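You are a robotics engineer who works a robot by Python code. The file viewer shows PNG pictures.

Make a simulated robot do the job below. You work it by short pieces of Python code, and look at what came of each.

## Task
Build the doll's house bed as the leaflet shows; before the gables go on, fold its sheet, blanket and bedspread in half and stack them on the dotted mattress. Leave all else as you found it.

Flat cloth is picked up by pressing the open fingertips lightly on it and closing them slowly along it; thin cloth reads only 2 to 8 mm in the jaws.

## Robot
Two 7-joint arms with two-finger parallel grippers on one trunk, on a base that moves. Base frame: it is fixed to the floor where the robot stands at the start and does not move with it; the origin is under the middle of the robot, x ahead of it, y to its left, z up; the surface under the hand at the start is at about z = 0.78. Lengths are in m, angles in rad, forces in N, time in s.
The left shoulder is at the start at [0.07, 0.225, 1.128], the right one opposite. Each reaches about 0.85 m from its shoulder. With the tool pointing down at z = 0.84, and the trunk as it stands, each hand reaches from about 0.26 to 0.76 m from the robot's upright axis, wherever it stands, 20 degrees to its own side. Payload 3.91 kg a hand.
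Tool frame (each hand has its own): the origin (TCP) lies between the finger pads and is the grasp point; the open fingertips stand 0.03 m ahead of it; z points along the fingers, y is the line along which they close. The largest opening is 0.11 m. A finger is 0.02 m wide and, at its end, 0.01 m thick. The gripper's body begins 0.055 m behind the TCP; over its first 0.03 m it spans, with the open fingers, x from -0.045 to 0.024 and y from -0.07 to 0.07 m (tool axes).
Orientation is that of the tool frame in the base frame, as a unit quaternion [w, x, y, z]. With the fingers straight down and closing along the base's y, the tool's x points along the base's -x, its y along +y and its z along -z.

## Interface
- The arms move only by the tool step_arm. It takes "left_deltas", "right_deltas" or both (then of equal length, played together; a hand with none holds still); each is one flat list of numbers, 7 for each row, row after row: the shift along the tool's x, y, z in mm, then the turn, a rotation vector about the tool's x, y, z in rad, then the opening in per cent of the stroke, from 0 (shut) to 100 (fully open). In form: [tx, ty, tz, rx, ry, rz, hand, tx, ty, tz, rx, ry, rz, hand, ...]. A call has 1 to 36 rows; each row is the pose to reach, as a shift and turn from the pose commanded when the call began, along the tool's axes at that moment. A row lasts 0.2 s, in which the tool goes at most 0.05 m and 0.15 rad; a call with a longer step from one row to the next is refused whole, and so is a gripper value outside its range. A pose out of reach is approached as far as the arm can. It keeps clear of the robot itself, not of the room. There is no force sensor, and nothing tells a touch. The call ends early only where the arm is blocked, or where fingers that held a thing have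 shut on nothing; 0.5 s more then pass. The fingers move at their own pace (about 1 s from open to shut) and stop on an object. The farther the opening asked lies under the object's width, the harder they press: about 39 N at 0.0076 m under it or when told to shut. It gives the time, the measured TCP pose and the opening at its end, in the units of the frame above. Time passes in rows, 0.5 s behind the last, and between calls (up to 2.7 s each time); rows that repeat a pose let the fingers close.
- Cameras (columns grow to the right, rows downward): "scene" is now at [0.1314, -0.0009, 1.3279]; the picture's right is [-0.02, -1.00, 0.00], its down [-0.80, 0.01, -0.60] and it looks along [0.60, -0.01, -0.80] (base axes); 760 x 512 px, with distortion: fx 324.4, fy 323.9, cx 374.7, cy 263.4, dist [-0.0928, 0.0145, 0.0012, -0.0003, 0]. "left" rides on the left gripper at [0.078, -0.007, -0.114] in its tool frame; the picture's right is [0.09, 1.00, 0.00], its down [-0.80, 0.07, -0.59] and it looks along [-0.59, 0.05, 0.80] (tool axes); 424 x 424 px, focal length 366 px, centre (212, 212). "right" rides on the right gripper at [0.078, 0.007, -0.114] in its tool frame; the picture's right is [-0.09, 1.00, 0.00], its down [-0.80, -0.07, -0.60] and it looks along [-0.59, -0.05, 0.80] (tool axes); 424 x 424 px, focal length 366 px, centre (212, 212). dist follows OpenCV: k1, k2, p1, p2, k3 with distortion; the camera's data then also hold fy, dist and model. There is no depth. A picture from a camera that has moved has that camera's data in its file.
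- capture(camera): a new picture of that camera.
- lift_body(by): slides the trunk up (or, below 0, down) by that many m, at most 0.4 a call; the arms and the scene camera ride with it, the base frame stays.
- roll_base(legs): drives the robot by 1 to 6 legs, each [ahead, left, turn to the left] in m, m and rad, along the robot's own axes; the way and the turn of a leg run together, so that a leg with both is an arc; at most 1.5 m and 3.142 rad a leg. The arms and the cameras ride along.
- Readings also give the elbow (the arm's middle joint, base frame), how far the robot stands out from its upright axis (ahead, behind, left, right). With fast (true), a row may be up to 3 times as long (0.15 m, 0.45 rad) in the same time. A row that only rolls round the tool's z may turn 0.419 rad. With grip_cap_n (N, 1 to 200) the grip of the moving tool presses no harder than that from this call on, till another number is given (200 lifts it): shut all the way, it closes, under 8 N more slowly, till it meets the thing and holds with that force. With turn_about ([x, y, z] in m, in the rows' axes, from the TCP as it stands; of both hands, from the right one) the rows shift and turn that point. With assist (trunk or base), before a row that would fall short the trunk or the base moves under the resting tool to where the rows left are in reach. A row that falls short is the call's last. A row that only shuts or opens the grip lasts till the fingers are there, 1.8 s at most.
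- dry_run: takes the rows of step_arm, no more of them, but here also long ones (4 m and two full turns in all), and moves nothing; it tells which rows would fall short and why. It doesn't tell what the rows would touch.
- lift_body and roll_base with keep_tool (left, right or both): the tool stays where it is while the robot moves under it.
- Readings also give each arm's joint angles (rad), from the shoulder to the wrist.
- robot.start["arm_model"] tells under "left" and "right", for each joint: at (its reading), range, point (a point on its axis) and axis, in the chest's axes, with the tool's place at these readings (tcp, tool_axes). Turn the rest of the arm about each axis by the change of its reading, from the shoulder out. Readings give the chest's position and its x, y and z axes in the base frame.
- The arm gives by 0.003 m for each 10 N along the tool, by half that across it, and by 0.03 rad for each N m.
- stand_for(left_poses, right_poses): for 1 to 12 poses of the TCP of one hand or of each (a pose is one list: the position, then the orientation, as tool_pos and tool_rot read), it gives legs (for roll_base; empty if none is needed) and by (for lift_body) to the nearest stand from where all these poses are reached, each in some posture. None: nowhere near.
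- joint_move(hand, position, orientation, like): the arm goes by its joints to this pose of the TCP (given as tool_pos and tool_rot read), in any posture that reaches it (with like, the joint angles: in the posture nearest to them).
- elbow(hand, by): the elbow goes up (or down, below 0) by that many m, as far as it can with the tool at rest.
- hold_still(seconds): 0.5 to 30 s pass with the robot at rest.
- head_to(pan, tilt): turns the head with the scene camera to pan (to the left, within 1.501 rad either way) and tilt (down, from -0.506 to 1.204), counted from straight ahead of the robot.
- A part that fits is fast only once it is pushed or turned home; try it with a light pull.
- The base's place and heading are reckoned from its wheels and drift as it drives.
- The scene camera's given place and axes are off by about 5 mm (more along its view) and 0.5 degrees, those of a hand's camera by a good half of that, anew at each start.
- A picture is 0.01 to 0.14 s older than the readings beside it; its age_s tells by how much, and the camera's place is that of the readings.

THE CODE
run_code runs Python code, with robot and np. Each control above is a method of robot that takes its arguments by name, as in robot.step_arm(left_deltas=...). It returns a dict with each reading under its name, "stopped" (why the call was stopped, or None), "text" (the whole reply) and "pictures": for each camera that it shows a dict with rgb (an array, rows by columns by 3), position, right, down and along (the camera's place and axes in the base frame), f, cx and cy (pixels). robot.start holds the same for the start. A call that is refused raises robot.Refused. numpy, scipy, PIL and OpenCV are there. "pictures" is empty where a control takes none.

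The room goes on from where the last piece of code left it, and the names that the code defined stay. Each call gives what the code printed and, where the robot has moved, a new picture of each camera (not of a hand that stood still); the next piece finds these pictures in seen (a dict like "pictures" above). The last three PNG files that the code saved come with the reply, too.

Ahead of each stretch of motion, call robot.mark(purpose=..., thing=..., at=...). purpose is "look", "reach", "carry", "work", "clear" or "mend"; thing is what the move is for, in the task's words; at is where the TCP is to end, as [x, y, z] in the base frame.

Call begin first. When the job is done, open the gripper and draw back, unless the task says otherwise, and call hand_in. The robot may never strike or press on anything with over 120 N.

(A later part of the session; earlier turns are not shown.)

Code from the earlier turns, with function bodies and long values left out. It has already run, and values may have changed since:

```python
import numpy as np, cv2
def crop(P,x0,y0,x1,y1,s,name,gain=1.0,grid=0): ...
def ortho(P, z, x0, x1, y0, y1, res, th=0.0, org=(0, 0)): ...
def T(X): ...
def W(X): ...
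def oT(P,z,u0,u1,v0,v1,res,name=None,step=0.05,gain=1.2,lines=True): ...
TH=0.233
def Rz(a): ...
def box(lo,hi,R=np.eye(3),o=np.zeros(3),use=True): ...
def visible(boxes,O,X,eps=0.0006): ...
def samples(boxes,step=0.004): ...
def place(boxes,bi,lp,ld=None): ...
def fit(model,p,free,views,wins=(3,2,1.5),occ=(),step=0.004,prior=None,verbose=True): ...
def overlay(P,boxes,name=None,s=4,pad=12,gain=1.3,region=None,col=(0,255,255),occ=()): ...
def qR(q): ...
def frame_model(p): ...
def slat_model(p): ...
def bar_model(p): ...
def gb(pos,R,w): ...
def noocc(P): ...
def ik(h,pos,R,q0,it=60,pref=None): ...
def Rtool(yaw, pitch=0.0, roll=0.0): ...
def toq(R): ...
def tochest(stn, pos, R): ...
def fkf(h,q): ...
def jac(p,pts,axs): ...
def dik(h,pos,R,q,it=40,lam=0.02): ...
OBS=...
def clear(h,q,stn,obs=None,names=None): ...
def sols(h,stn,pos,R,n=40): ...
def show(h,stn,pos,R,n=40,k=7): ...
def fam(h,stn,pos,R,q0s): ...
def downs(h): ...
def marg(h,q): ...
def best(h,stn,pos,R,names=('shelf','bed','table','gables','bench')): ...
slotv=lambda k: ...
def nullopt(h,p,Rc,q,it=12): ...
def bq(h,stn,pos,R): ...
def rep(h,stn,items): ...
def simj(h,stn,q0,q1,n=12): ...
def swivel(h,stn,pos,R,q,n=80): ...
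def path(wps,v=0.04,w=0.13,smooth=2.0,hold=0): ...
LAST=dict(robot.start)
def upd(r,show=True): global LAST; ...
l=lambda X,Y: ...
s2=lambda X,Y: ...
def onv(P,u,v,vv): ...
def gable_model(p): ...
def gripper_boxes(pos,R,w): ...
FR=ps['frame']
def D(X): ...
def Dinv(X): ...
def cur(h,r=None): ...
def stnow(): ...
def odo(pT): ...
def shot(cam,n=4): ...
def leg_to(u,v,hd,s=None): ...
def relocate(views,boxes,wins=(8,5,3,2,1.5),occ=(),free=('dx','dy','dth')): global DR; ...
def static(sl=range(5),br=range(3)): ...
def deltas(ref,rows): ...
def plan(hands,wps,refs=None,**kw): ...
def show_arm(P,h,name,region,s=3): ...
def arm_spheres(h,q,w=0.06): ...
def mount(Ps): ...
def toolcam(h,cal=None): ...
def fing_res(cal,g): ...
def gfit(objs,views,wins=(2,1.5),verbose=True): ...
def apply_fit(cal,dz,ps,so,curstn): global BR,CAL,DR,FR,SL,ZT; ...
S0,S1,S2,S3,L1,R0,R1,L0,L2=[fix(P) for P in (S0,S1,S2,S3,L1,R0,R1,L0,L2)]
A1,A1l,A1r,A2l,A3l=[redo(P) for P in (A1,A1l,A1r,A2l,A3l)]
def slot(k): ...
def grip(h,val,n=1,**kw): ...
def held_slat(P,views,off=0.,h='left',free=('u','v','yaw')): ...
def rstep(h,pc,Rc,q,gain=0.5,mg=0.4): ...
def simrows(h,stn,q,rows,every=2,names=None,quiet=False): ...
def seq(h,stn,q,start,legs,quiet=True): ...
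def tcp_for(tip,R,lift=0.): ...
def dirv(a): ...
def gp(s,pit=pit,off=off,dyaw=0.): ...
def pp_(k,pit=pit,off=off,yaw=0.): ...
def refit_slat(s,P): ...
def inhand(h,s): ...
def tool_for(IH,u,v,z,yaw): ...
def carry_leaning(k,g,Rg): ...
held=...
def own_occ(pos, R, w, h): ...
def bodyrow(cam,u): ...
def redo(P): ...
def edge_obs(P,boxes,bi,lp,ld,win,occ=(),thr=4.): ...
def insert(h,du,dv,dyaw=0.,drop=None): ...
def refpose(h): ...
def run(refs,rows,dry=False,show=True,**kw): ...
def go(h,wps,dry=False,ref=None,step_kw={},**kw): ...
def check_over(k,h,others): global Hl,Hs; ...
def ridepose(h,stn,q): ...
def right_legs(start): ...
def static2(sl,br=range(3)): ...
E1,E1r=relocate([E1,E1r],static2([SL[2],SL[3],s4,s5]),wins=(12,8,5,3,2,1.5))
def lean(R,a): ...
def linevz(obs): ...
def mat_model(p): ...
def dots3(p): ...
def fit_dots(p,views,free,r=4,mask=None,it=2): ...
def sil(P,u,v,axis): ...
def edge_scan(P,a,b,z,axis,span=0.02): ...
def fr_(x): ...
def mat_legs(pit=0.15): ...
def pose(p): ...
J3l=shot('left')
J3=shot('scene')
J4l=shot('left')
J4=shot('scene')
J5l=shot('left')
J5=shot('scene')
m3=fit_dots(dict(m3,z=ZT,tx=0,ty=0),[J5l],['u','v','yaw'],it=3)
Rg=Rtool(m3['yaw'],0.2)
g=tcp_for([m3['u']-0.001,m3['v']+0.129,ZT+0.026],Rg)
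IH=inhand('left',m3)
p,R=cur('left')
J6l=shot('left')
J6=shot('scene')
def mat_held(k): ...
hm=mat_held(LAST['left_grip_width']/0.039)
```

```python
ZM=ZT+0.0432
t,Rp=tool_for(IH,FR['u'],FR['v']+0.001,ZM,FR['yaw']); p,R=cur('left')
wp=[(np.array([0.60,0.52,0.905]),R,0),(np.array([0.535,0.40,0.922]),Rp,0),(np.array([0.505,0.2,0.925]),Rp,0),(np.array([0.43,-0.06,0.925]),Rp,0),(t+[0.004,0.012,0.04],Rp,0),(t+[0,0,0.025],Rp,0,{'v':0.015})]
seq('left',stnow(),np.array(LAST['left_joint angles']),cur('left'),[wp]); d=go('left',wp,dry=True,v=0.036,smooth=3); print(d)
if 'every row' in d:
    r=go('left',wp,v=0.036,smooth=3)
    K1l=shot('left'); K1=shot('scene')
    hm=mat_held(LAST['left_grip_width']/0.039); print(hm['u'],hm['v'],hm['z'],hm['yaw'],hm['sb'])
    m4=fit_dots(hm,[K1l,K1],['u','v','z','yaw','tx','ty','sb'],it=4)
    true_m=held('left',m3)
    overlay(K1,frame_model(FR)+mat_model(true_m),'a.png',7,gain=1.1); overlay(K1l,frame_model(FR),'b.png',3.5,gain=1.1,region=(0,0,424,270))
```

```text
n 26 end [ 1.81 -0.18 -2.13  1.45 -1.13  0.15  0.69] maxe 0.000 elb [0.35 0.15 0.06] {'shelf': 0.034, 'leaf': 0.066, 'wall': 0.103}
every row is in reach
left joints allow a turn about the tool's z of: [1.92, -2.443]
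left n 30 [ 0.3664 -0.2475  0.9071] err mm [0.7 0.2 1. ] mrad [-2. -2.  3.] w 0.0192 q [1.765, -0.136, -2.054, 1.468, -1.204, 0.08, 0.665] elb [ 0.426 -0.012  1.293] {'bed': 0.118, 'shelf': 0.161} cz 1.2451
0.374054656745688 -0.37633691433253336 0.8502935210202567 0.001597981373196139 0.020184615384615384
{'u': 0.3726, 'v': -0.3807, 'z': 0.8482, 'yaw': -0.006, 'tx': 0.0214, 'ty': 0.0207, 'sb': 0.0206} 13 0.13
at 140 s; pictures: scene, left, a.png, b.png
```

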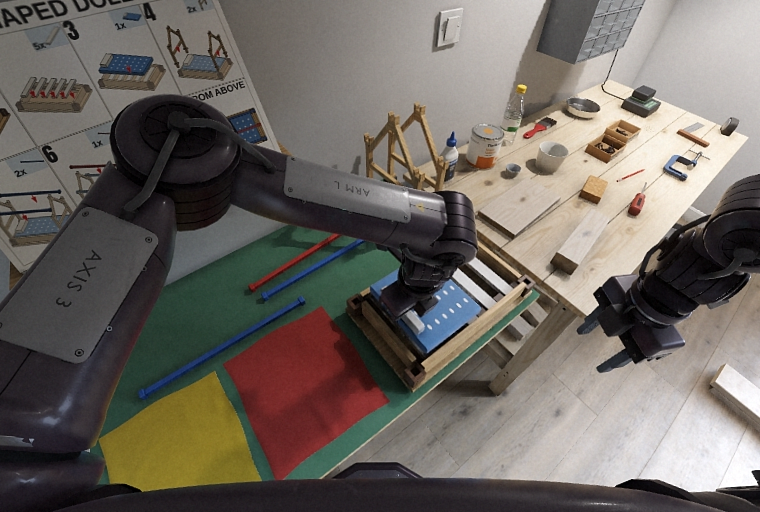

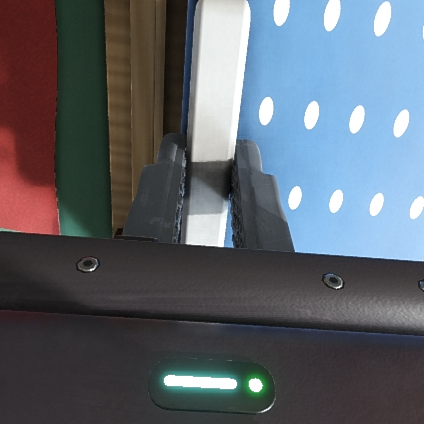

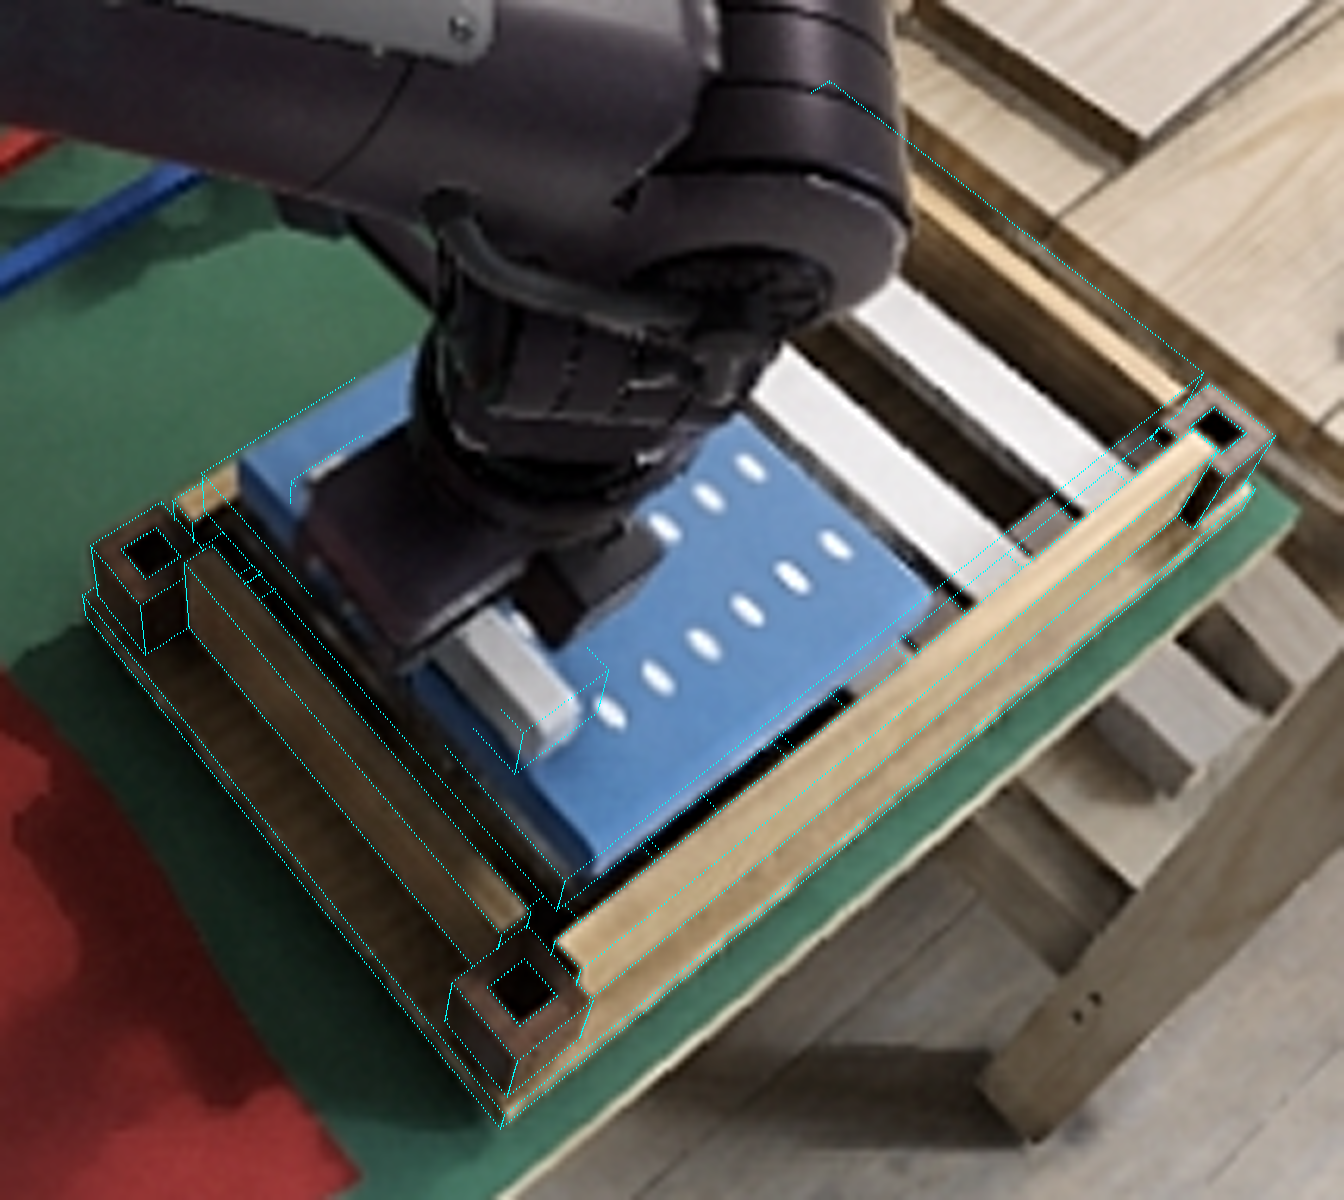

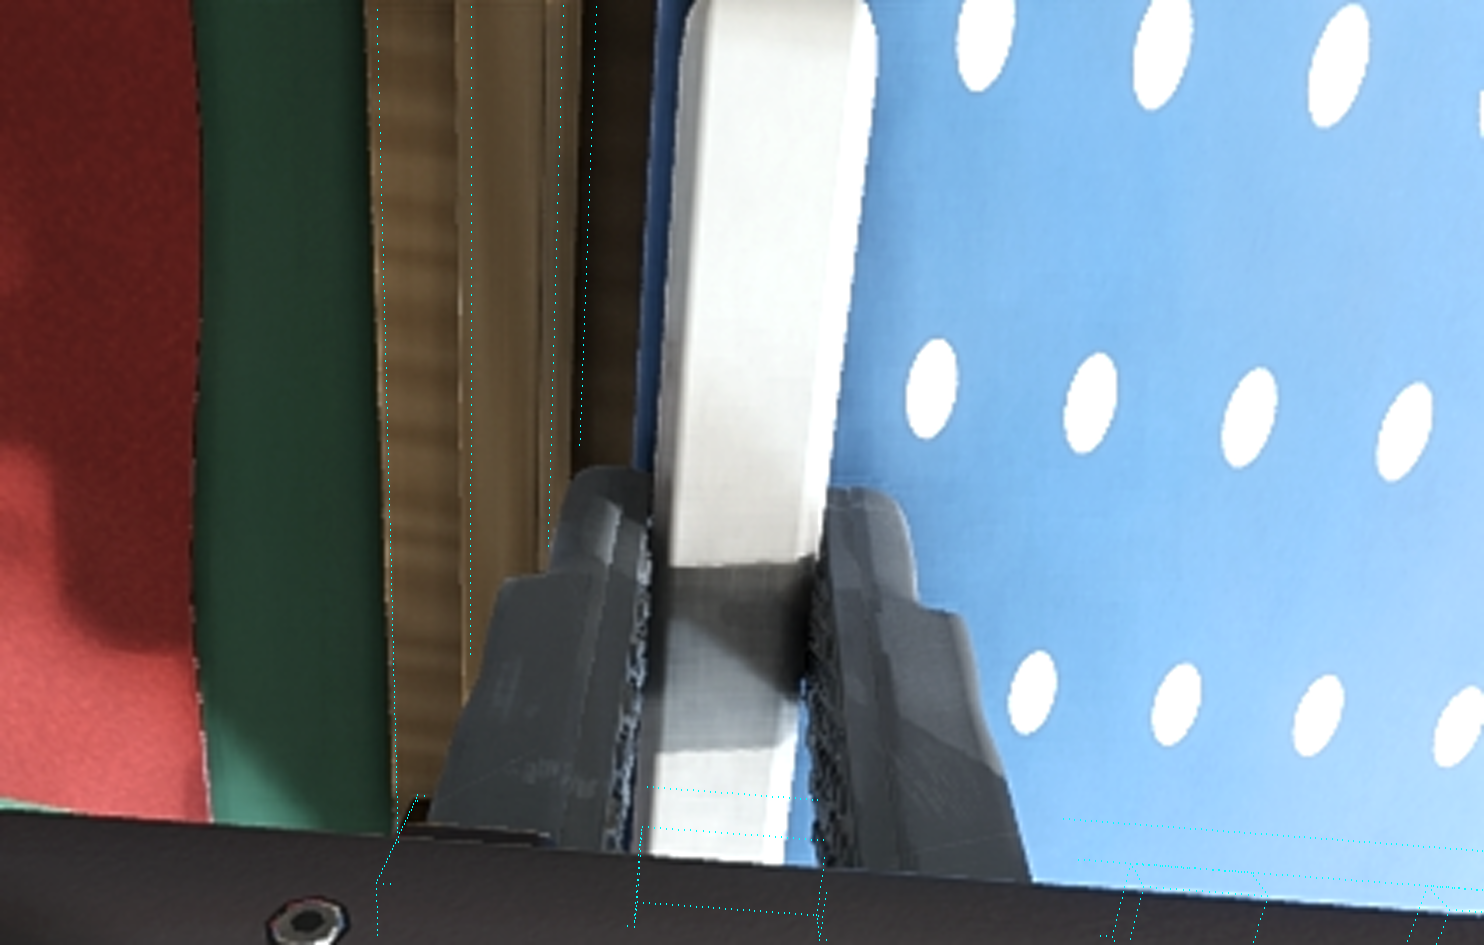

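```python
p,R=cur('left')
t=p+[-0.0005,0.0003,ZM-true_m['z']+0.0005]
r=go('left',[(t,Rp,0,{'v':0.008})],smooth=1.5)
K2l=shot('left'); K2=shot('scene')
hm=mat_held(LAST['left_grip_width']/0.039); print(hm['u'],hm['v'],hm['z'],hm['yaw'],hm['sb'])
m4=fit_dots(hm,[K2l,K2],['u','v','z','yaw','tx','ty','sb'],it=4)
robot.mark(purpose="clear", thing="dotted mattress", at=odo(t+[0,0,0.08]))
r=grip('left',60,n=4,grip_cap_n=200)
K3=shot('scene'); K3l=shot('left')
crop(K3,335,215,550,400,6,'a.png',1.1)
```

```text
left joints allow a turn about the tool's z of: [1.745, -2.443]
left n 5 [ 0.3663 -0.2487  0.8839] err mm [ 0.3 -1.5  2.6] mrad [-2. -2.  1.] w 0.0192 q [1.716, -0.154, -2.087, 1.428, -1.175, 0.052, 0.651] elb [ 0.424 -0.017  1.278] {'bed': 0.095, 'shelf': 0.156} cz 1.2452
0.37363710487643226 -0.3775333143827256 0.8270679118746213 -0.0003807747063122516 0.020184615384615384
{'u': 0.3726, 'v': -0.3813, 'z': 0.8259, 'yaw': -0.0057, 'tx': 0.0169, 'ty': 0.0126, 'sb': 0.0205} 12 0.22
left w 0.0664 [ 0.3657 -0.2477  0.8817]
at 143 s; pictures: scene, left, a.png
```

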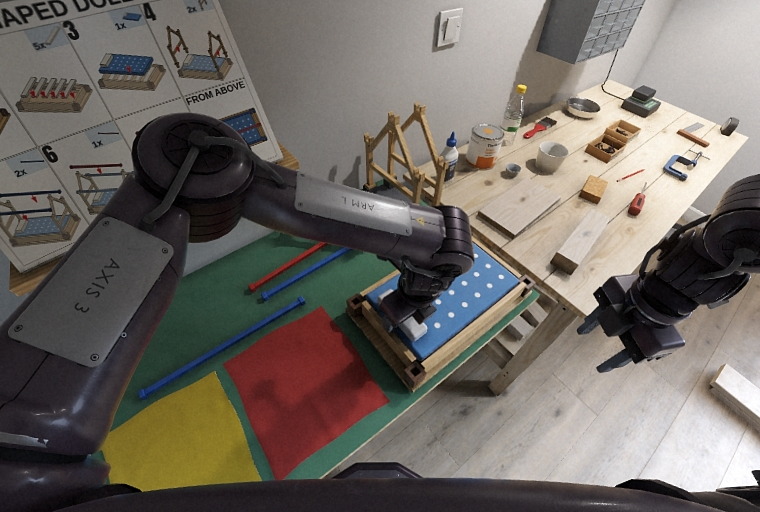

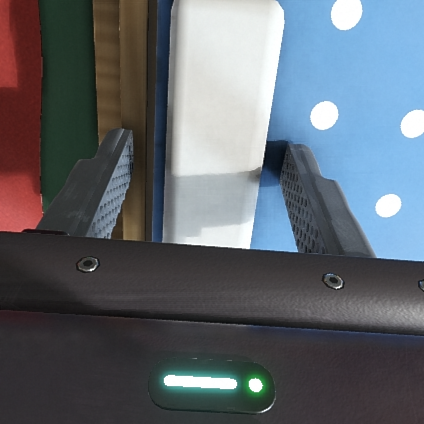

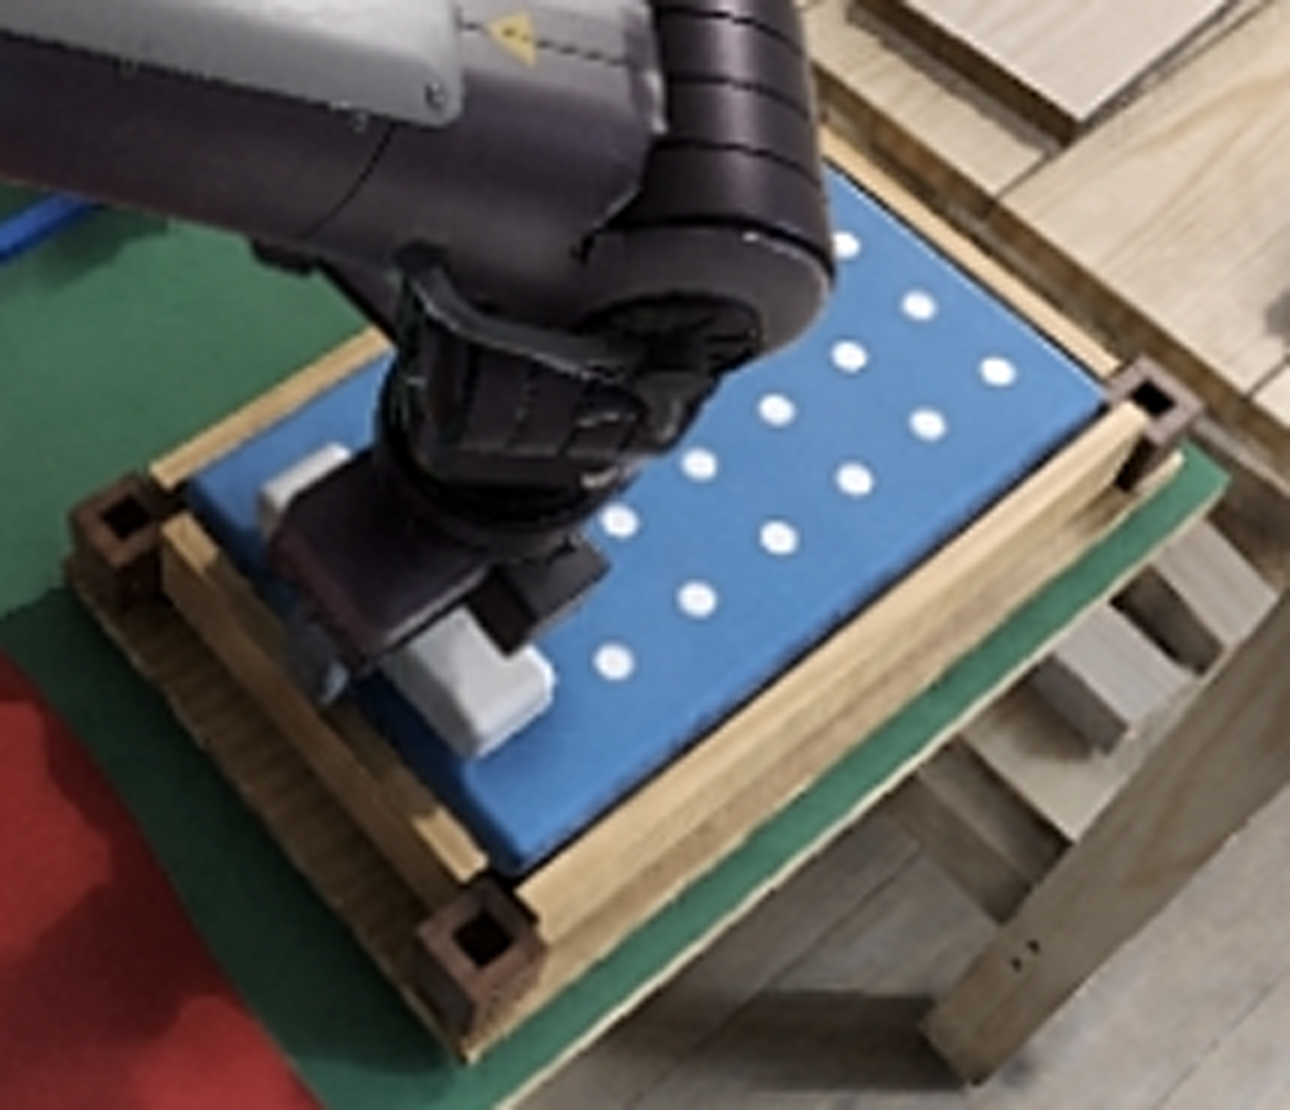

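```python
MB=fit_dots(dict(m3,u=0.373,v=-0.3774,z=ZM,yaw=0,tx=0,ty=0),[K3,K3l],['u','v','z','yaw','tx','ty'],it=3)
def cloth_outline(P,name,u0,u1,v0,v1,z=None,res=0.001):
    o=ortho(P,(z or ZT+0.0015),u0,u1,v0,v1,res,TH).astype(float); r,g,b=o[...,0],o[...,1],o[...,2]
    if name=='red': m=(r>g*1.5)&(r>40)
    elif name=='yellow': m=(r>b*1.8)&(r>g*0.95)&(g>r*0.6)&(r>50)
    else: m=(r>g*0.85)&(b>g*0.85)&(r>50)&(b<r*1.35)
    m=cv2.morphologyEx(m.astype(np.uint8),cv2.MORPH_OPEN,np.ones((3,3)))
    n,lab,stt,c=cv2.connectedComponentsWithStats(m); k=1+np.argmax(stt[1:,4]); m=lab==k
    return m,(lambda r_,c_:(u1-r_*res,v1-c_*res))
CL={}
for nm,P,box_ in (('white',E1,(0.25,0.57,0.385,0.645)),('yellow',E1,(0.25,0.57,0.11,0.39)),('red',E1,(0.25,0.57,-0.16,0.12)),('yellow',S0,(0.25,0.57,0.11,0.39)),('red',S0,(0.25,0.57,-0.16,0.12))):
    m,f=cloth_outline(P,nm,*box_); rr,cc=np.where(m); U,V_=f(rr,cc)
    cs=[np.argmax(a*U+b*V_) for a in (1,-1) for b in (1,-1)]
    print(nm,'centre',U.mean().round(4),V_.mean().round(4),'area',m.sum()/1e6,'corners',[(round(U[i],3),round(V_[i],3)) for i in cs])
oT(E1,ZT+0.0015,0.2,0.6,-0.2,0.7,0.0006,'a.png',0.05,gain=1.5)
```

```text
{'u': 0.3736, 'v': -0.3758, 'z': 0.8271, 'yaw': 0.0014, 'tx': 0.009, 'ty': 0.0009} 12 0.05
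white centre 0.4167 0.5179 area 0.064371 corners [(np.float64(0.544), np.float64(0.643)), (np.float64(0.539), np.float64(0.394)), (np.float64(0.3), np.float64(0.645)), (np.float64(0.271), np.float64(0.4))]
yellow centre 0.4097 0.2496 area 0.066606 corners [(np.float64(0.542), np.float64(0.37)), (np.float64(0.539), np.float64(0.129)), (np.float64(0.276), np.float64(0.38)), (np.float64(0.271), np.float64(0.131))]
red centre 0.4094 -0.02 area 0.066422 corners [(np.float64(0.542), np.float64(0.102)), (np.float64(0.537), np.float64(-0.143)), (np.float64(0.274), np.float64(0.11)), (np.float64(0.269), np.float64(-0.136))]
yellow centre 0.4095 0.25 area 0.066226 corners [(np.float64(0.541), np.float64(0.372)), (np.float64(0.538), np.float64(0.128)), (np.float64(0.275), np.float64(0.381)), (np.float64(0.27), np.float64(0.133))]
red centre 0.4092 -0.0195 area 0.066444 corners [(np.float64(0.542), np.float64(0.102)), (np.float64(0.537), np.float64(-0.143)), (np.float64(0.273), np.float64(0.111)), (np.float64(0.269), np.float64(-0.136))]
at 143 s; pictures: a.png
```

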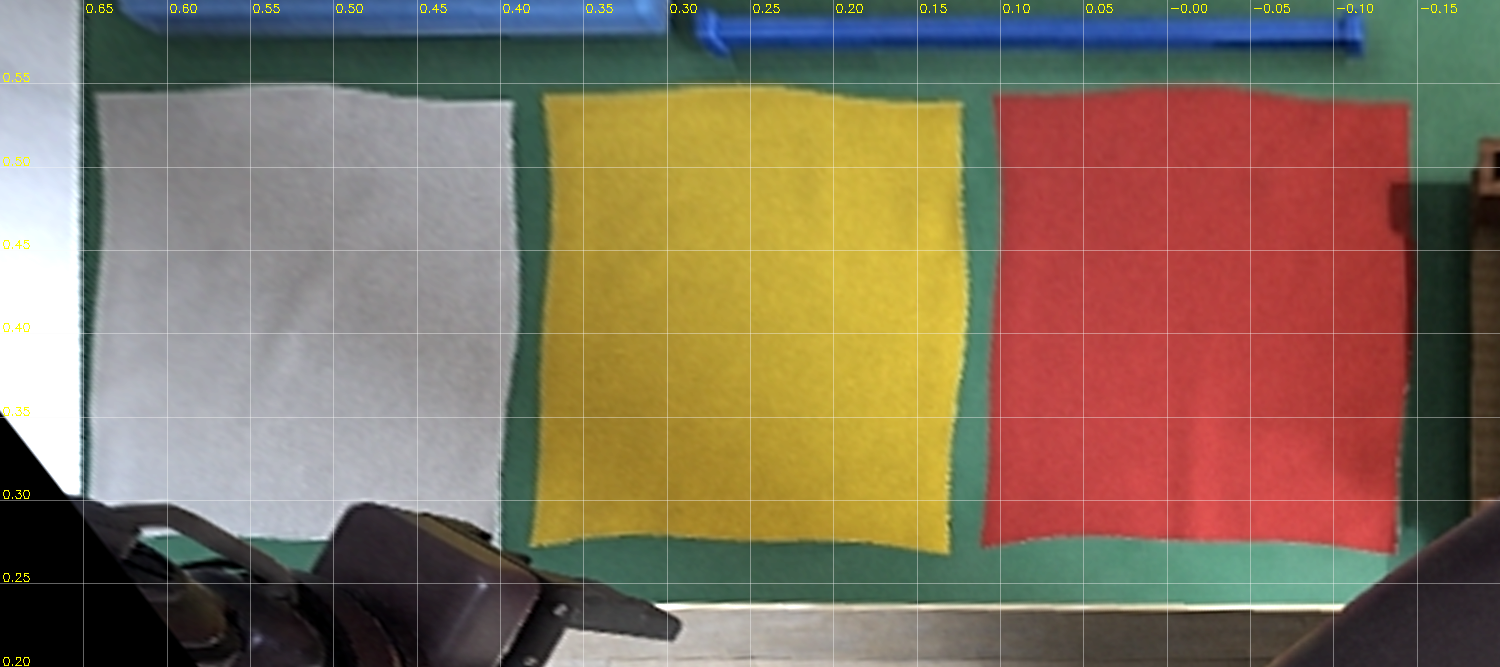

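```python
import inspect
print(cur('left')); print(cur('right')); print(stnow())
print({k:v for k,v in LAST.items() if k not in('text','pictures')})
P=shot('scene','N0') if False else None
print(OBS)
```

```text
(array([ 0.3657, -0.2477,  0.8817]), array([[ 0.9801, -0.0019,  0.1985],
       [-0.0023, -1.    ,  0.0019],
       [ 0.1985, -0.0024, -0.9801]]))
(array([ 0.0908, -0.4073,  1.0003]), array([[-0.4831, -0.8751,  0.0294],
       [-0.8741,  0.484 ,  0.0418],
       [-0.0508, -0.0056, -0.9987]]))
(np.float64(0.03538186349913537), np.float64(0.06755599358244674), np.float64(-0.6399160660139389), np.float64(1.2451))
{'stopped': None, 'clock': 142.7, 'left_tool_pos': [0.4073, -0.1632, 0.8817], 'left_tool_rot': [-0.012, 0.989, 0.108, 0.099], 'left_grip_width': 0.0664, 'left_joint angles': [1.71, -0.155, -2.089, 1.428, -1.175, 0.051, 0.651], 'left_elbow': [0.414, 0.075, 1.276], 'right_tool_pos': [0.1738, -0.3788, 1.0003], 'right_tool_rot': [0.022, -0.599, 0.8, 0.013], 'right_grip_width': 0.0548, 'right_joint angles': [0.049, 1.719, -0.04, 2.29, -1.447, 0.154, 0.588], 'right_elbow': [-0.116, -0.437, 1.29], 'trunk travel left (down, up)': [-0.74, 0.2], 'robot x, y, heading': [0.0154, 0.0748, -0.422], 'stands out': [0.52, 0.26, 0.28, 0.6], 'chest position': [0.0199, 0.0709, 1.2451], 'chest axes': [[0.913, -0.408, -0.0035], [0.408, 0.913, 0.0023], [0.0022, -0.0035, 1.0]], 'head pan, tilt': [0.002, 0.901], 'arm_model': {'left': {'at': [2.71469, 0.562, -2.52252, 1.58511, -1.46241, 0.87598, 2.17695], 'range': [[-1.15192, 2.96706], [-0.40143, 2.56563], [-2.56563, 2.56563], [0.03491, 2.51327], [-1.46608, 1.46608], [-2.00713, 2.00713], [-3.00197, 3.00197]], 'point': [[0.066, 0.1546, 0.0005], [0.066, 0.2246, 0.0005], [0.0973, 0.2725, 0.07], [0.1877, 0.3745, 0.231], [0.4413, 0.2429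, 0.2281], [0.4744, 0.2903, 0.1804], [0.4748, 0.2903, 0.1254]], 'axis': [[0.0, -1.0, -0.0004], [-0.9117, -0.0002, 0.4109], [-0.3477, -0.5325, -0.7717], [0.3508, 0.6894, -0.6338], [-0.3601, -0.5254, -0.7709], [-0.8215, 0.5702, -0.0049], [-0.0064, -0.0006, 1.0]], 'slides': [False, False, False, False, False, False, False], 'tcp': [0.4757, 0.2904, -0.0096], 'tool_axes': [[-1.0, 0.0006, -0.0064], [0.0006, 1.0, 0.0006], [0.0064, 0.0006, -1.0]], '_P': array([[0.066 , 0.1546, 0.0005],
       [0.066 , 0.2246, 0.0005],
       [0.0973, 0.2725, 0.07  ],
       [0.1877, 0.3745, 0.231 ],
       [0.4413, 0.2429, 0.2281],
       [0.4744, 0.2903, 0.1804],
       [0.4748, 0.2903, 0.1254]]), '_A': array([[ 0.    , -1.    , -0.0004],
       [-0.9117, -0.0002,  0.4109],
       [-0.3477, -0.5325, -0.7717],
       [ 0.3508,  0.6894, -0.6338],
       [-0.3601, -0.5254, -0.7709],
       [-0.8215,  0.5702, -0.0049],
       [-0.0064, -0.0006,  1.    ]]), '_t': array([ 0.4757,  0.2904, -0.0096]), '_R': array([[-1.    ,  0.0006,  0.0064],
       [ 0.0006,  1.    ,  0.0006],
       [-0.0064,  0.0006, -1.    ]]), '_rg': array([[-1.1519,  2.9671],
       [-0.4014,  2.5656],
       [-2.5656,  2.5656],
       [ 0.0349,  2.5133],
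       [-1.4661,  1.4661],
       [-2.0071,  2.0071],
       [-3.002 ,  3.002 ]])}, 'right': {'at': [2.78764, 0.5339, -2.27155, 1.93766, -1.30289, 0.93166, 2.7269], 'range': [[-1.15192, 2.96706], [-0.40143, 2.56563], [-2.56563, 2.56563], [0.03491, 2.51327], [-1.46608, 1.46608], [-2.00713, 2.00713], [-3.00197, 3.00197]], 'point': [[0.066, -0.1554, 0.0004], [0.066, -0.2254, 0.0003], [0.0926, -0.2712, 0.0731], [0.1695, -0.365, 0.2457], [0.3467, -0.1427, 0.2176], [0.4021, -0.1671, 0.1732], [0.4024, -0.1671, 0.1182]], 'axis': [[0.0, -1.0, -0.0004], [0.9392, 0.0001, -0.3433], [0.2955, -0.5093, 0.8083], [-0.6052, 0.5549, 0.5708], [0.541, -0.2394, 0.8062], [0.403, 0.9152, 0.0014], [0.0061, -0.0012, -1.0]], 'slides': [False, False, False, False, False, False, False], 'tcp': [0.4032, -0.1673, -0.0168], 'tool_axes': [[-1.0, 0.0001, -0.0061], [0.0001, 1.0, -0.0012], [0.0061, -0.0012, -1.0]], '_P': array([[ 0.066 , -0.1554,  0.0004],
       [ 0.066 , -0.2254,  0.0003],
       [ 0.0926, -0.2712,  0.0731],
       [ 0.1695, -0.365 ,  0.2457],
       [ 0.3467, -0.1427,  0.2176],
       [ 0.4021, -0.1671,  0.1732],
       [ 0.4024, -0.1671,  0.1182]]), '_A': array([[ 0.    , -1.    , -0.0004],
       [ 0.9392,  0.0001, -0.3433],
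       [ 0.2955, -0.5093,  0.8083],
       [-0.6052,  0.5549,  0.5708],
       [ 0.541 , -0.2394,  0.8062],
       [ 0.403 ,  0.9152,  0.0014],
       [ 0.0061, -0.0012, -1.    ]]), '_t': array([ 0.4032, -0.1673, -0.0168]), '_R': array([[-1.    ,  0.0001,  0.0061],
       [ 0.0001,  1.    , -0.0012],
       [-0.0061, -0.0012, -1.    ]]), '_rg': array([[-1.1519,  2.9671],
       [-0.4014,  2.5656],
       [-2.5656,  2.5656],
       [ 0.0349,  2.5133],
       [-1.4661,  1.4661],
       [-2.0071,  2.0071],
       [-3.002 ,  3.002 ]])}}, "left joints allow a turn about the tool's z of": [1.745, -2.443], 'left hand out of reach, approached as far as the arm can': 'row 1', "right joints allow a turn about the tool's z of": [2.269, -3.665], 'cut short': 'leg 1'}
{'shelf': ([0.61, -0.197, 1.103], [0.84, 0.28, 1.17]), 'wall': ([0.835, -2, 0], [1.2, 2, 2]), 'table': ([0.235, -0.6, 0.76], [0.84, 0.66, 0.78]), 'bed': ([0.255, -0.573, 0.78], [0.494, -0.183, 0.841]), 'gables': ([0.578, -0.57, 0.78], [0.81, -0.468, 0.99]), 'bench': ([0.12, -2, 0.6], [0.84, -0.6, 0.82]), 'gabtop': ([0.65, -0.57, 0.78], [0.74, -0.468, 1.09]), 'leaf': ([0.648, -0.18, 1.17], [0.84, 0.26, 1.25]), 'leaf2': ([0.69, -0.18, 1.25], [0.84, 0.26, 1.4]), 'table2': ([-0.9, 0.66, 0.7], [0.25, 1.3, 0.8])}
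at 143 s; pictures: none, as the robot has not moved
```

```python
P=shot('scene',2)
from PIL import Image
Image.fromarray(np.clip(P['rgb'],0,255).astype(np.uint8)).resize((1520,1024)).save('now.png')
```

```text
at 143 s; pictures: now.png
```

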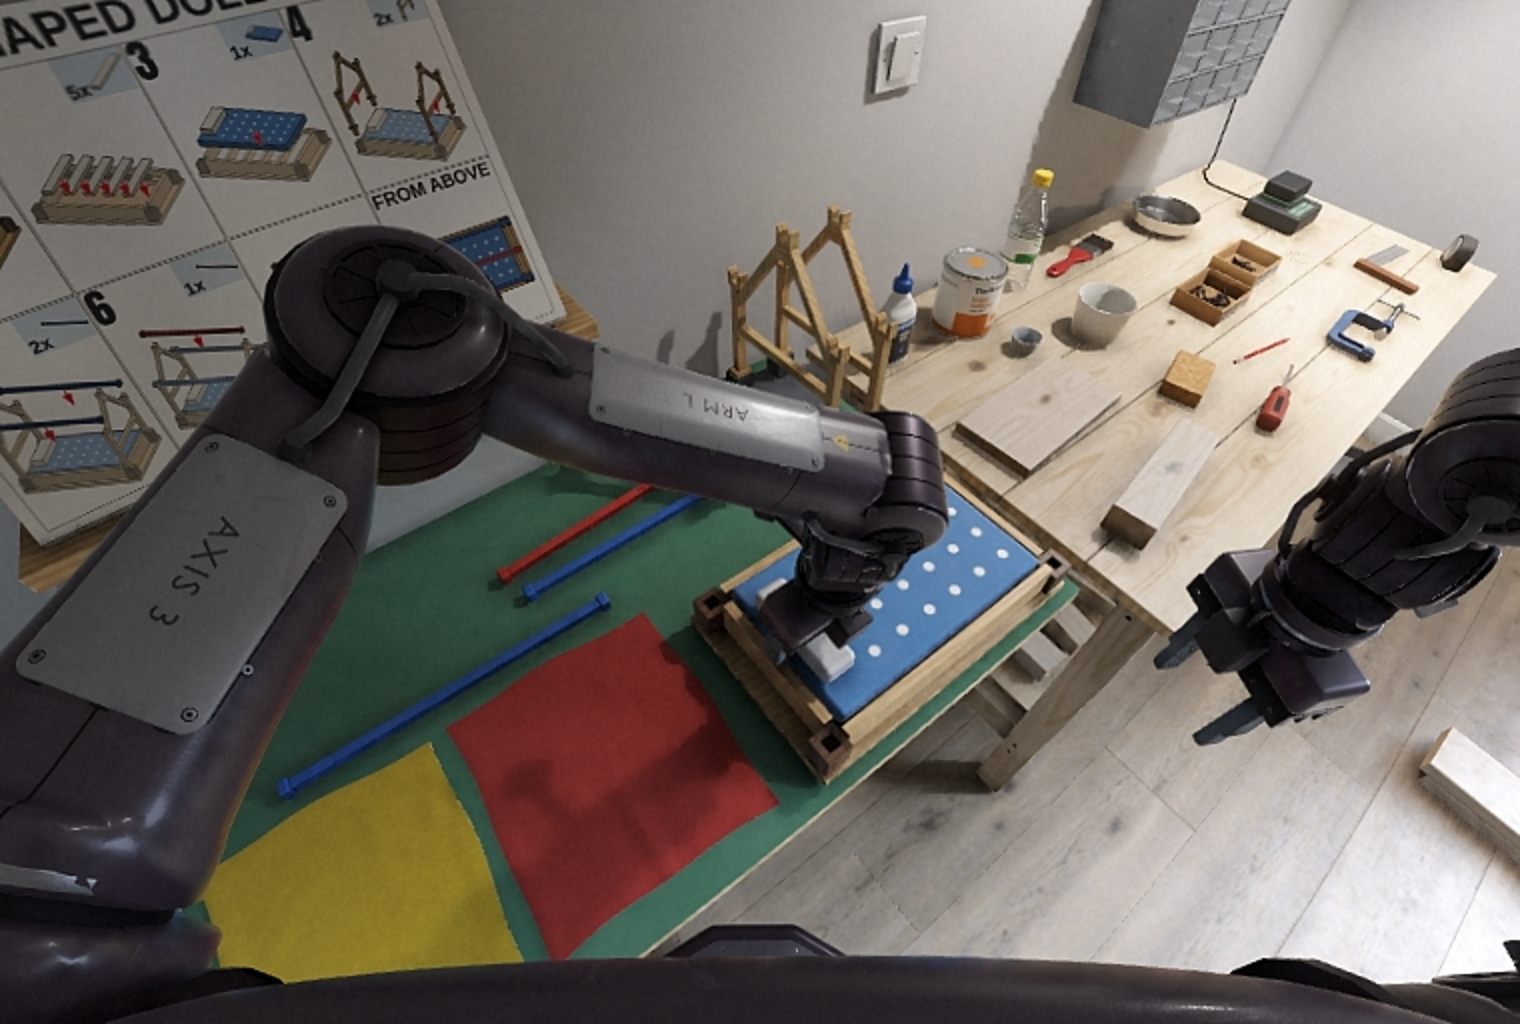

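```python
for nm in ('A1','S3','A4','A5','B1','B3','B4','C1','E1','K3'):
    P_=globals()[nm]; print(nm, T(P_['position']).round(3), (Rz(-TH)@P_['along']).round(2))
a=oT(A1,ZT+0.0015,0.2,0.66,-0.2,0.72,0.0008,'o1.png')
b=oT(S3,ZT+0.0015,0.2,0.66,-0.2,0.72,0.0008,'o2.png')
```

```text
A1 [ 0.127 -0.27   1.444] [ 0.57 -0.12 -0.81]
S3 [ 0.057 -0.089  1.448] [ 0.02 -0.62 -0.78]
A4 [ 0.126 -0.272  1.443] [ 0.57 -0.12 -0.81]
A5 [ 0.126 -0.272  1.443] [ 0.57 -0.12 -0.81]
B1 [ 0.126 -0.267  1.444] [ 0.57 -0.12 -0.81]
B3 [ 0.125 -0.272  1.445] [ 0.57 -0.12 -0.81]
B4 [ 0.125 -0.272  1.445] [ 0.57 -0.12 -0.81]
C1 [ 0.126 -0.267  1.444] [ 0.57 -0.12 -0.81]
E1 [ 0.129 -0.18   1.448] [ 0.62  0.01 -0.78]
K3 [ 0.141 -0.011  1.448] [ 0.5  -0.37 -0.79]
at 143 s; pictures: o1.png, o2.png
```

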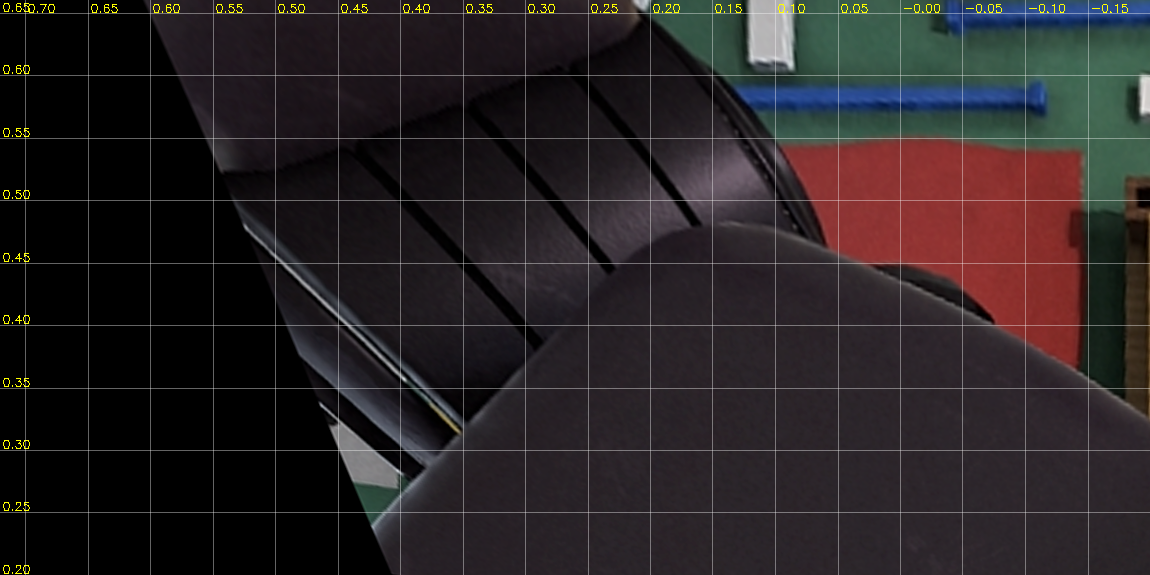

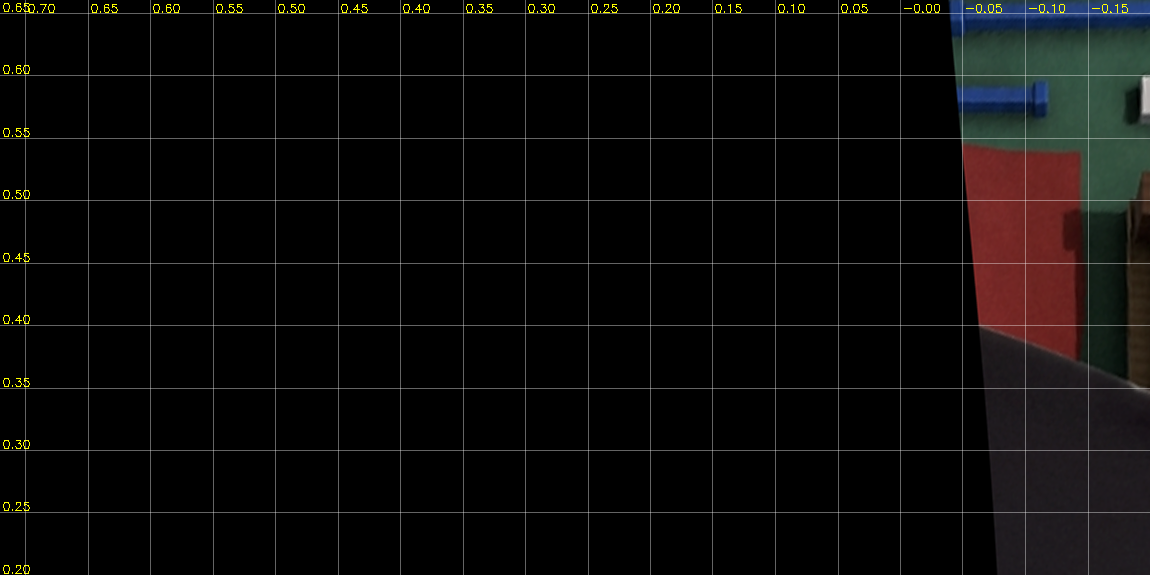

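```python
for nm in ('S0','S1','S2','A','B'):
    P_=globals()[nm]; print(nm, T(P_['position']).round(3), (Rz(-TH)@P_['along']).round(2))
a=oT(S1,ZT+0.0015,0.2,0.66,-0.2,0.72,0.0008,'o1.png')
b=oT(S2,ZT+0.0015,0.2,0.66,-0.2,0.72,0.0008,'o2.png')
b=oT(S0,ZT+0.0015,0.2,0.66,-0.2,0.72,0.0008,'o3.png')
```

```text
S0 [ 0.127 -0.03   1.329] [ 0.59 -0.15 -0.8 ]
S1 [0.117 0.025 1.327] [ 0.5   0.29 -0.81]
S2 [ 0.127 -0.054  1.343] [ 0.63 -0.37 -0.68]
A [ 0.127 -0.055  1.342] [ 0.63 -0.37 -0.68]
B [ 0.15  -0.011  1.398] [ 0.99  0.02 -0.15]
at 143 s; pictures: o1.png, o2.png, o3.png
```

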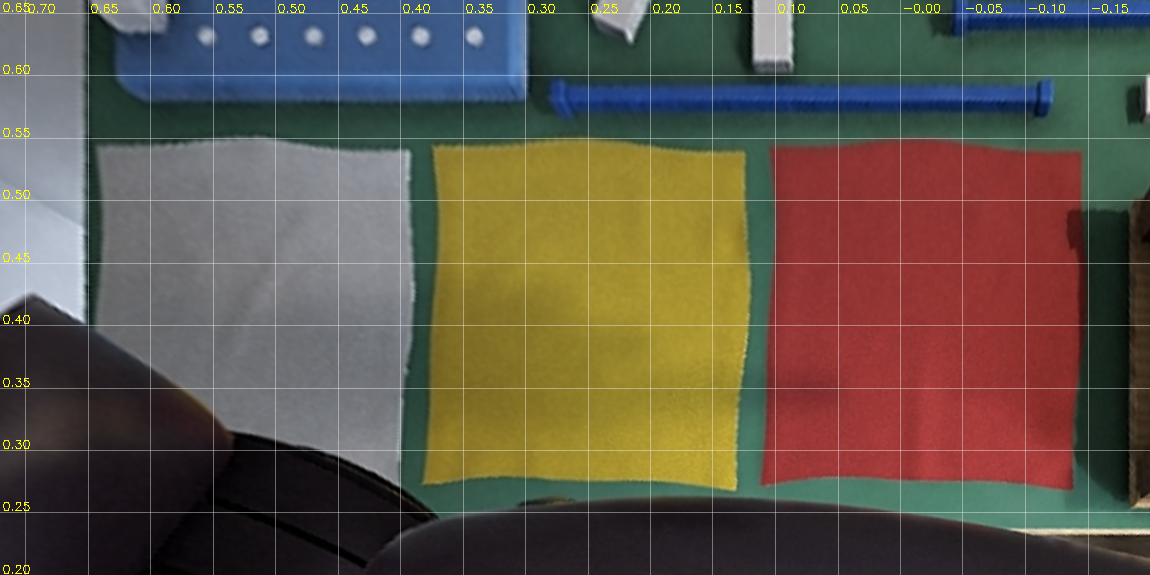

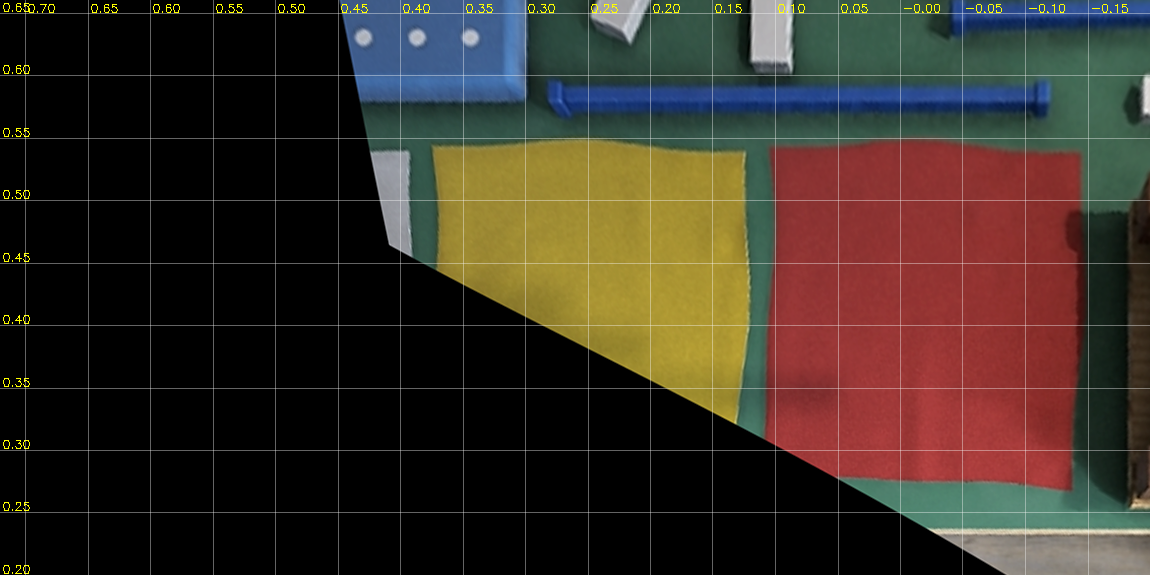

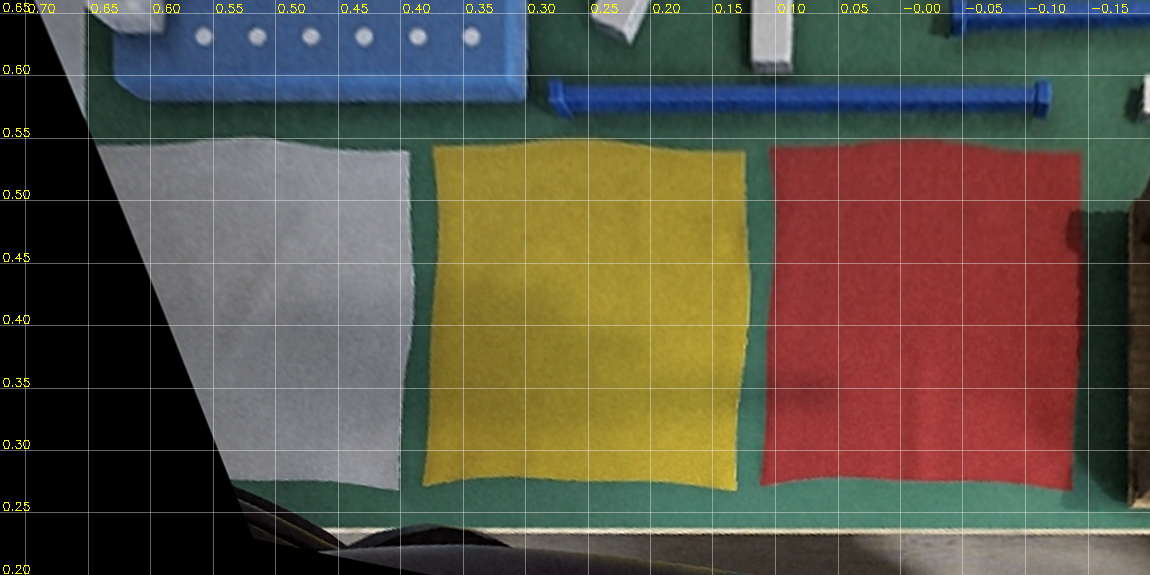

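```python
qL0=np.array(LAST['left_joint angles']); qR0=np.array(LAST['right_joint angles']); s0=stnow()
def rob(s,x,y,z): return np.array([s[0],s[1],0])+Rz(s[2])@np.array([x,y,z])
def simcloth(su,sv,bv,cz,hw=0.08,tilt=0.7,quiet=True,vc=0.522,zl=1.04):
    out={}
    for h,sg,q in (('left',1,qL0),('right',-1,qR0)):
        print(h)
        st=cur(h)
        if h=='left':
            q,st=seq(h,s0,q,st,[[(st[0]+[0,0,0.05],st[1],50),(rob(s0,0.40,0.22,0.96),Rtool(s0[2]+np.pi/2),50)]],quiet)
        s1=(su,sv,0,cz); st=ridepose(h,s1,q); R=Rtool(sg*np.pi/2)
        p=np.array([0.409,vc+sg*hw,0.811])
        q,st=seq(h,s1,q,st,[[(p+[0,0,0.07],R,50)],[(p,R,50)],[(p+[0,0,zl-0.811],R,0)]],quiet)
        s2=(su,bv,0,cz); st=ridepose(h,s2,q); v=-0.40+sg*hw
        Rt=lean(R,tilt)
        q,st=seq(h,s2,q,st,[[([0.46,v,1.0],R,0)],[([0.39,v,0.975],lean(R,tilt*0.4),0),([0.33,v,0.92],lean(R,tilt*0.8),0),([0.305,v,0.88],Rt,0)],[([0.27,v,0.93],Rt,30),([0.3,v,0.97],R,50)]],quiet)
        out[h]=q
    return out
for args in ((-0.08,0.36,-0.33,1.245),(-0.08,0.36,-0.33,1.33)):
    print(args); simcloth(*args)
```

```text
(-0.08, 0.36, -0.33, 1.245)
left
  n 11 end [ 2.06  0.87 -2.25  2.12 -1.17  0.12  1.16] maxe 0.000 elb [0.25 0.44 0.09] {'shelf': 0.053, 'bed': 0.1, 'leaf': 0.102}
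  n 6 end [ 1.76  0.74 -2.18  1.66 -1.08  0.1   0.9 ] maxe 0.000 elb [0.3  0.41 0.03] {'table': 0.153, 'table2': 0.18, 'shelf': 0.333}
  n 4 end [ 1.57  0.68 -2.17  1.53 -0.97  0.03  0.85] maxe 0.000 elb [ 0.31  0.4  -0.01] {'table': 0.083, 'table2': 0.133, 'shelf': 0.333}
  n 8 end [ 2.22  0.73 -2.28  1.79 -1.23  0.41  0.96] maxe 0.000 elb [0.26 0.41 0.13] {'table': 0.094, 'table2': 0.139, 'shelf': 0.317}
  n 9 end [ 1.99  0.03 -2.19  1.31 -1.09  0.55  1.29] maxe 0.000 elb [0.35 0.22 0.11] {'shelf': 0.117, 'gables': 0.151, 'gabtop': 0.173}
  n 8 end [ 1.74 -0.15 -2.27  2.03 -1.26 -0.72  2.25] maxe 0.000 elb [0.36 0.16 0.04] {'bed': 0.054, 'table': 0.11, 'shelf': 0.145}
  n 9 end [ 2.03  0.19 -2.08  1.96 -1.02  0.27  1.73] maxe 0.000 elb [0.34 0.26 0.13] {'bed': 0.065, 'table': 0.12, 'gables': 0.255}
right
  n 14 end [-1.15  2.57  0.94  2.02 -0.74  0.11  1.42] maxe 0.196 elb [ 0.31 -0.38  0.1 ] {'shelf': 0.213, 'table': 0.214, 'leaf': 0.272}
  n 4 end [-1.15  2.57  0.92  2.11 -0.77 -0.06  1.44] maxe 0.233 elb [ 0.31 -0.38  0.1 ] {'table': 0.203, 'shelf': 0.215, 'leaf': 0.274}
  n 8 end [-1.15  2.57  1.29  1.96 -1.07  0.26  1.46] maxe 0.224 elb [ 0.31 -0.37  0.1 ] {'shelf': 0.194, 'table': 0.203, 'leaf': 0.239}
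  n 7 end [-1.15  2.57  1.04  1.64 -1.19  0.32  1.05] maxe 0.030 elb [ 0.31 -0.37  0.1 ] {'gables': 0.112, 'gabtop': 0.151, 'bed': 0.216}
  n 8 end [-1.15  2.57  0.44  2.38 -0.43 -0.95  1.28] maxe 0.032 elb [ 0.31 -0.38  0.09] {'bed': 0.069, 'gables': 0.114, 'bench': 0.118}
  n 9 end [-1.    2.53  0.87  2.18 -1.03  0.19  1.45] maxe 0.028 elb [ 0.29 -0.39  0.13] {'bed': 0.076, 'bench': 0.123, 'table': 0.133}
(-0.08, 0.36, -0.33, 1.33)
left
  n 11 end [ 2.06  0.87 -2.25  2.12 -1.17  0.12  1.16] maxe 0.000 elb [0.25 0.44 0.09] {'shelf': 0.053, 'bed': 0.1, 'leaf': 0.102}
  n 7 end [ 1.54  0.67 -2.17  1.49 -0.95  0.02  0.84] maxe 0.000 elb [ 0.31  0.4  -0.02] {'table': 0.153, 'table2': 0.18, 'shelf': 0.333}
  n 4 end [ 1.36  0.58 -2.17  1.3  -0.84  0.01  0.78] maxe 0.000 elb [ 0.32  0.37 -0.06] {'table': 0.083, 'table2': 0.133, 'shelf': 0.333}
  n 8 end [ 1.96  0.76 -2.21  1.75 -1.17  0.22  0.94] maxe 0.000 elb [0.28 0.42 0.08] {'table': 0.094, 'table2': 0.139, 'shelf': 0.317}
  n 9 end [ 1.77  0.02 -2.16  1.22 -1.07  0.38  1.24] maxe 0.000 elb [0.36 0.22 0.05] {'shelf': 0.117, 'gables': 0.151, 'gabtop': 0.173}
  n 8 end [ 1.37 -0.01 -2.25  1.8  -1.17 -1.01  1.92] maxe 0.000 elb [ 0.36  0.21 -0.07] {'bed': 0.054, 'table': 0.11, 'shelf': 0.145}
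  n 9 end [ 1.74  0.18 -2.08  1.84 -1.07  0.04  1.63] maxe 0.000 elb [0.36 0.26 0.04] {'bed': 0.065, 'table': 0.12, 'gables': 0.255}
right
  n 15 end [-1.15  2.57  0.92  2.12 -0.8  -0.09  1.43] maxe 0.244 elb [ 0.31 -0.38  0.1 ] {'shelf': 0.217, 'table': 0.264, 'leaf': 0.266}
  n 4 end [-1.15  2.57  0.83  2.12 -0.73 -0.09  1.4 ] maxe 0.281 elb [ 0.31 -0.38  0.09] {'shelf': 0.222, 'table': 0.271, 'leaf': 0.272}
  n 8 end [-1.15  2.57  1.1   2.   -0.89  0.18  1.45] maxe 0.275 elb [ 0.31 -0.37  0.1 ] {'shelf': 0.198, 'leaf': 0.238, 'table': 0.273}
  n 7 end [-1.15  2.57  0.81  1.72 -0.9   0.25  1.11] maxe 0.055 elb [ 0.31 -0.38  0.09] {'gables': 0.133, 'gabtop': 0.165, 'bed': 0.231}
  n 8 end [-1.15  2.57  0.2   2.3  -0.   -0.84  0.97] maxe 0.090 elb [ 0.31 -0.39  0.09] {'bed': 0.121, 'gables': 0.135, 'bench': 0.15}
  n 9 end [-1.15  2.57  0.73  2.11 -0.86  0.02  1.39] maxe 0.083 elb [ 0.31 -0.38  0.09] {'bed': 0.125, 'bench': 0.154, 'table': 0.184}
at 143 s; pictures: none, as the robot has not moved
```

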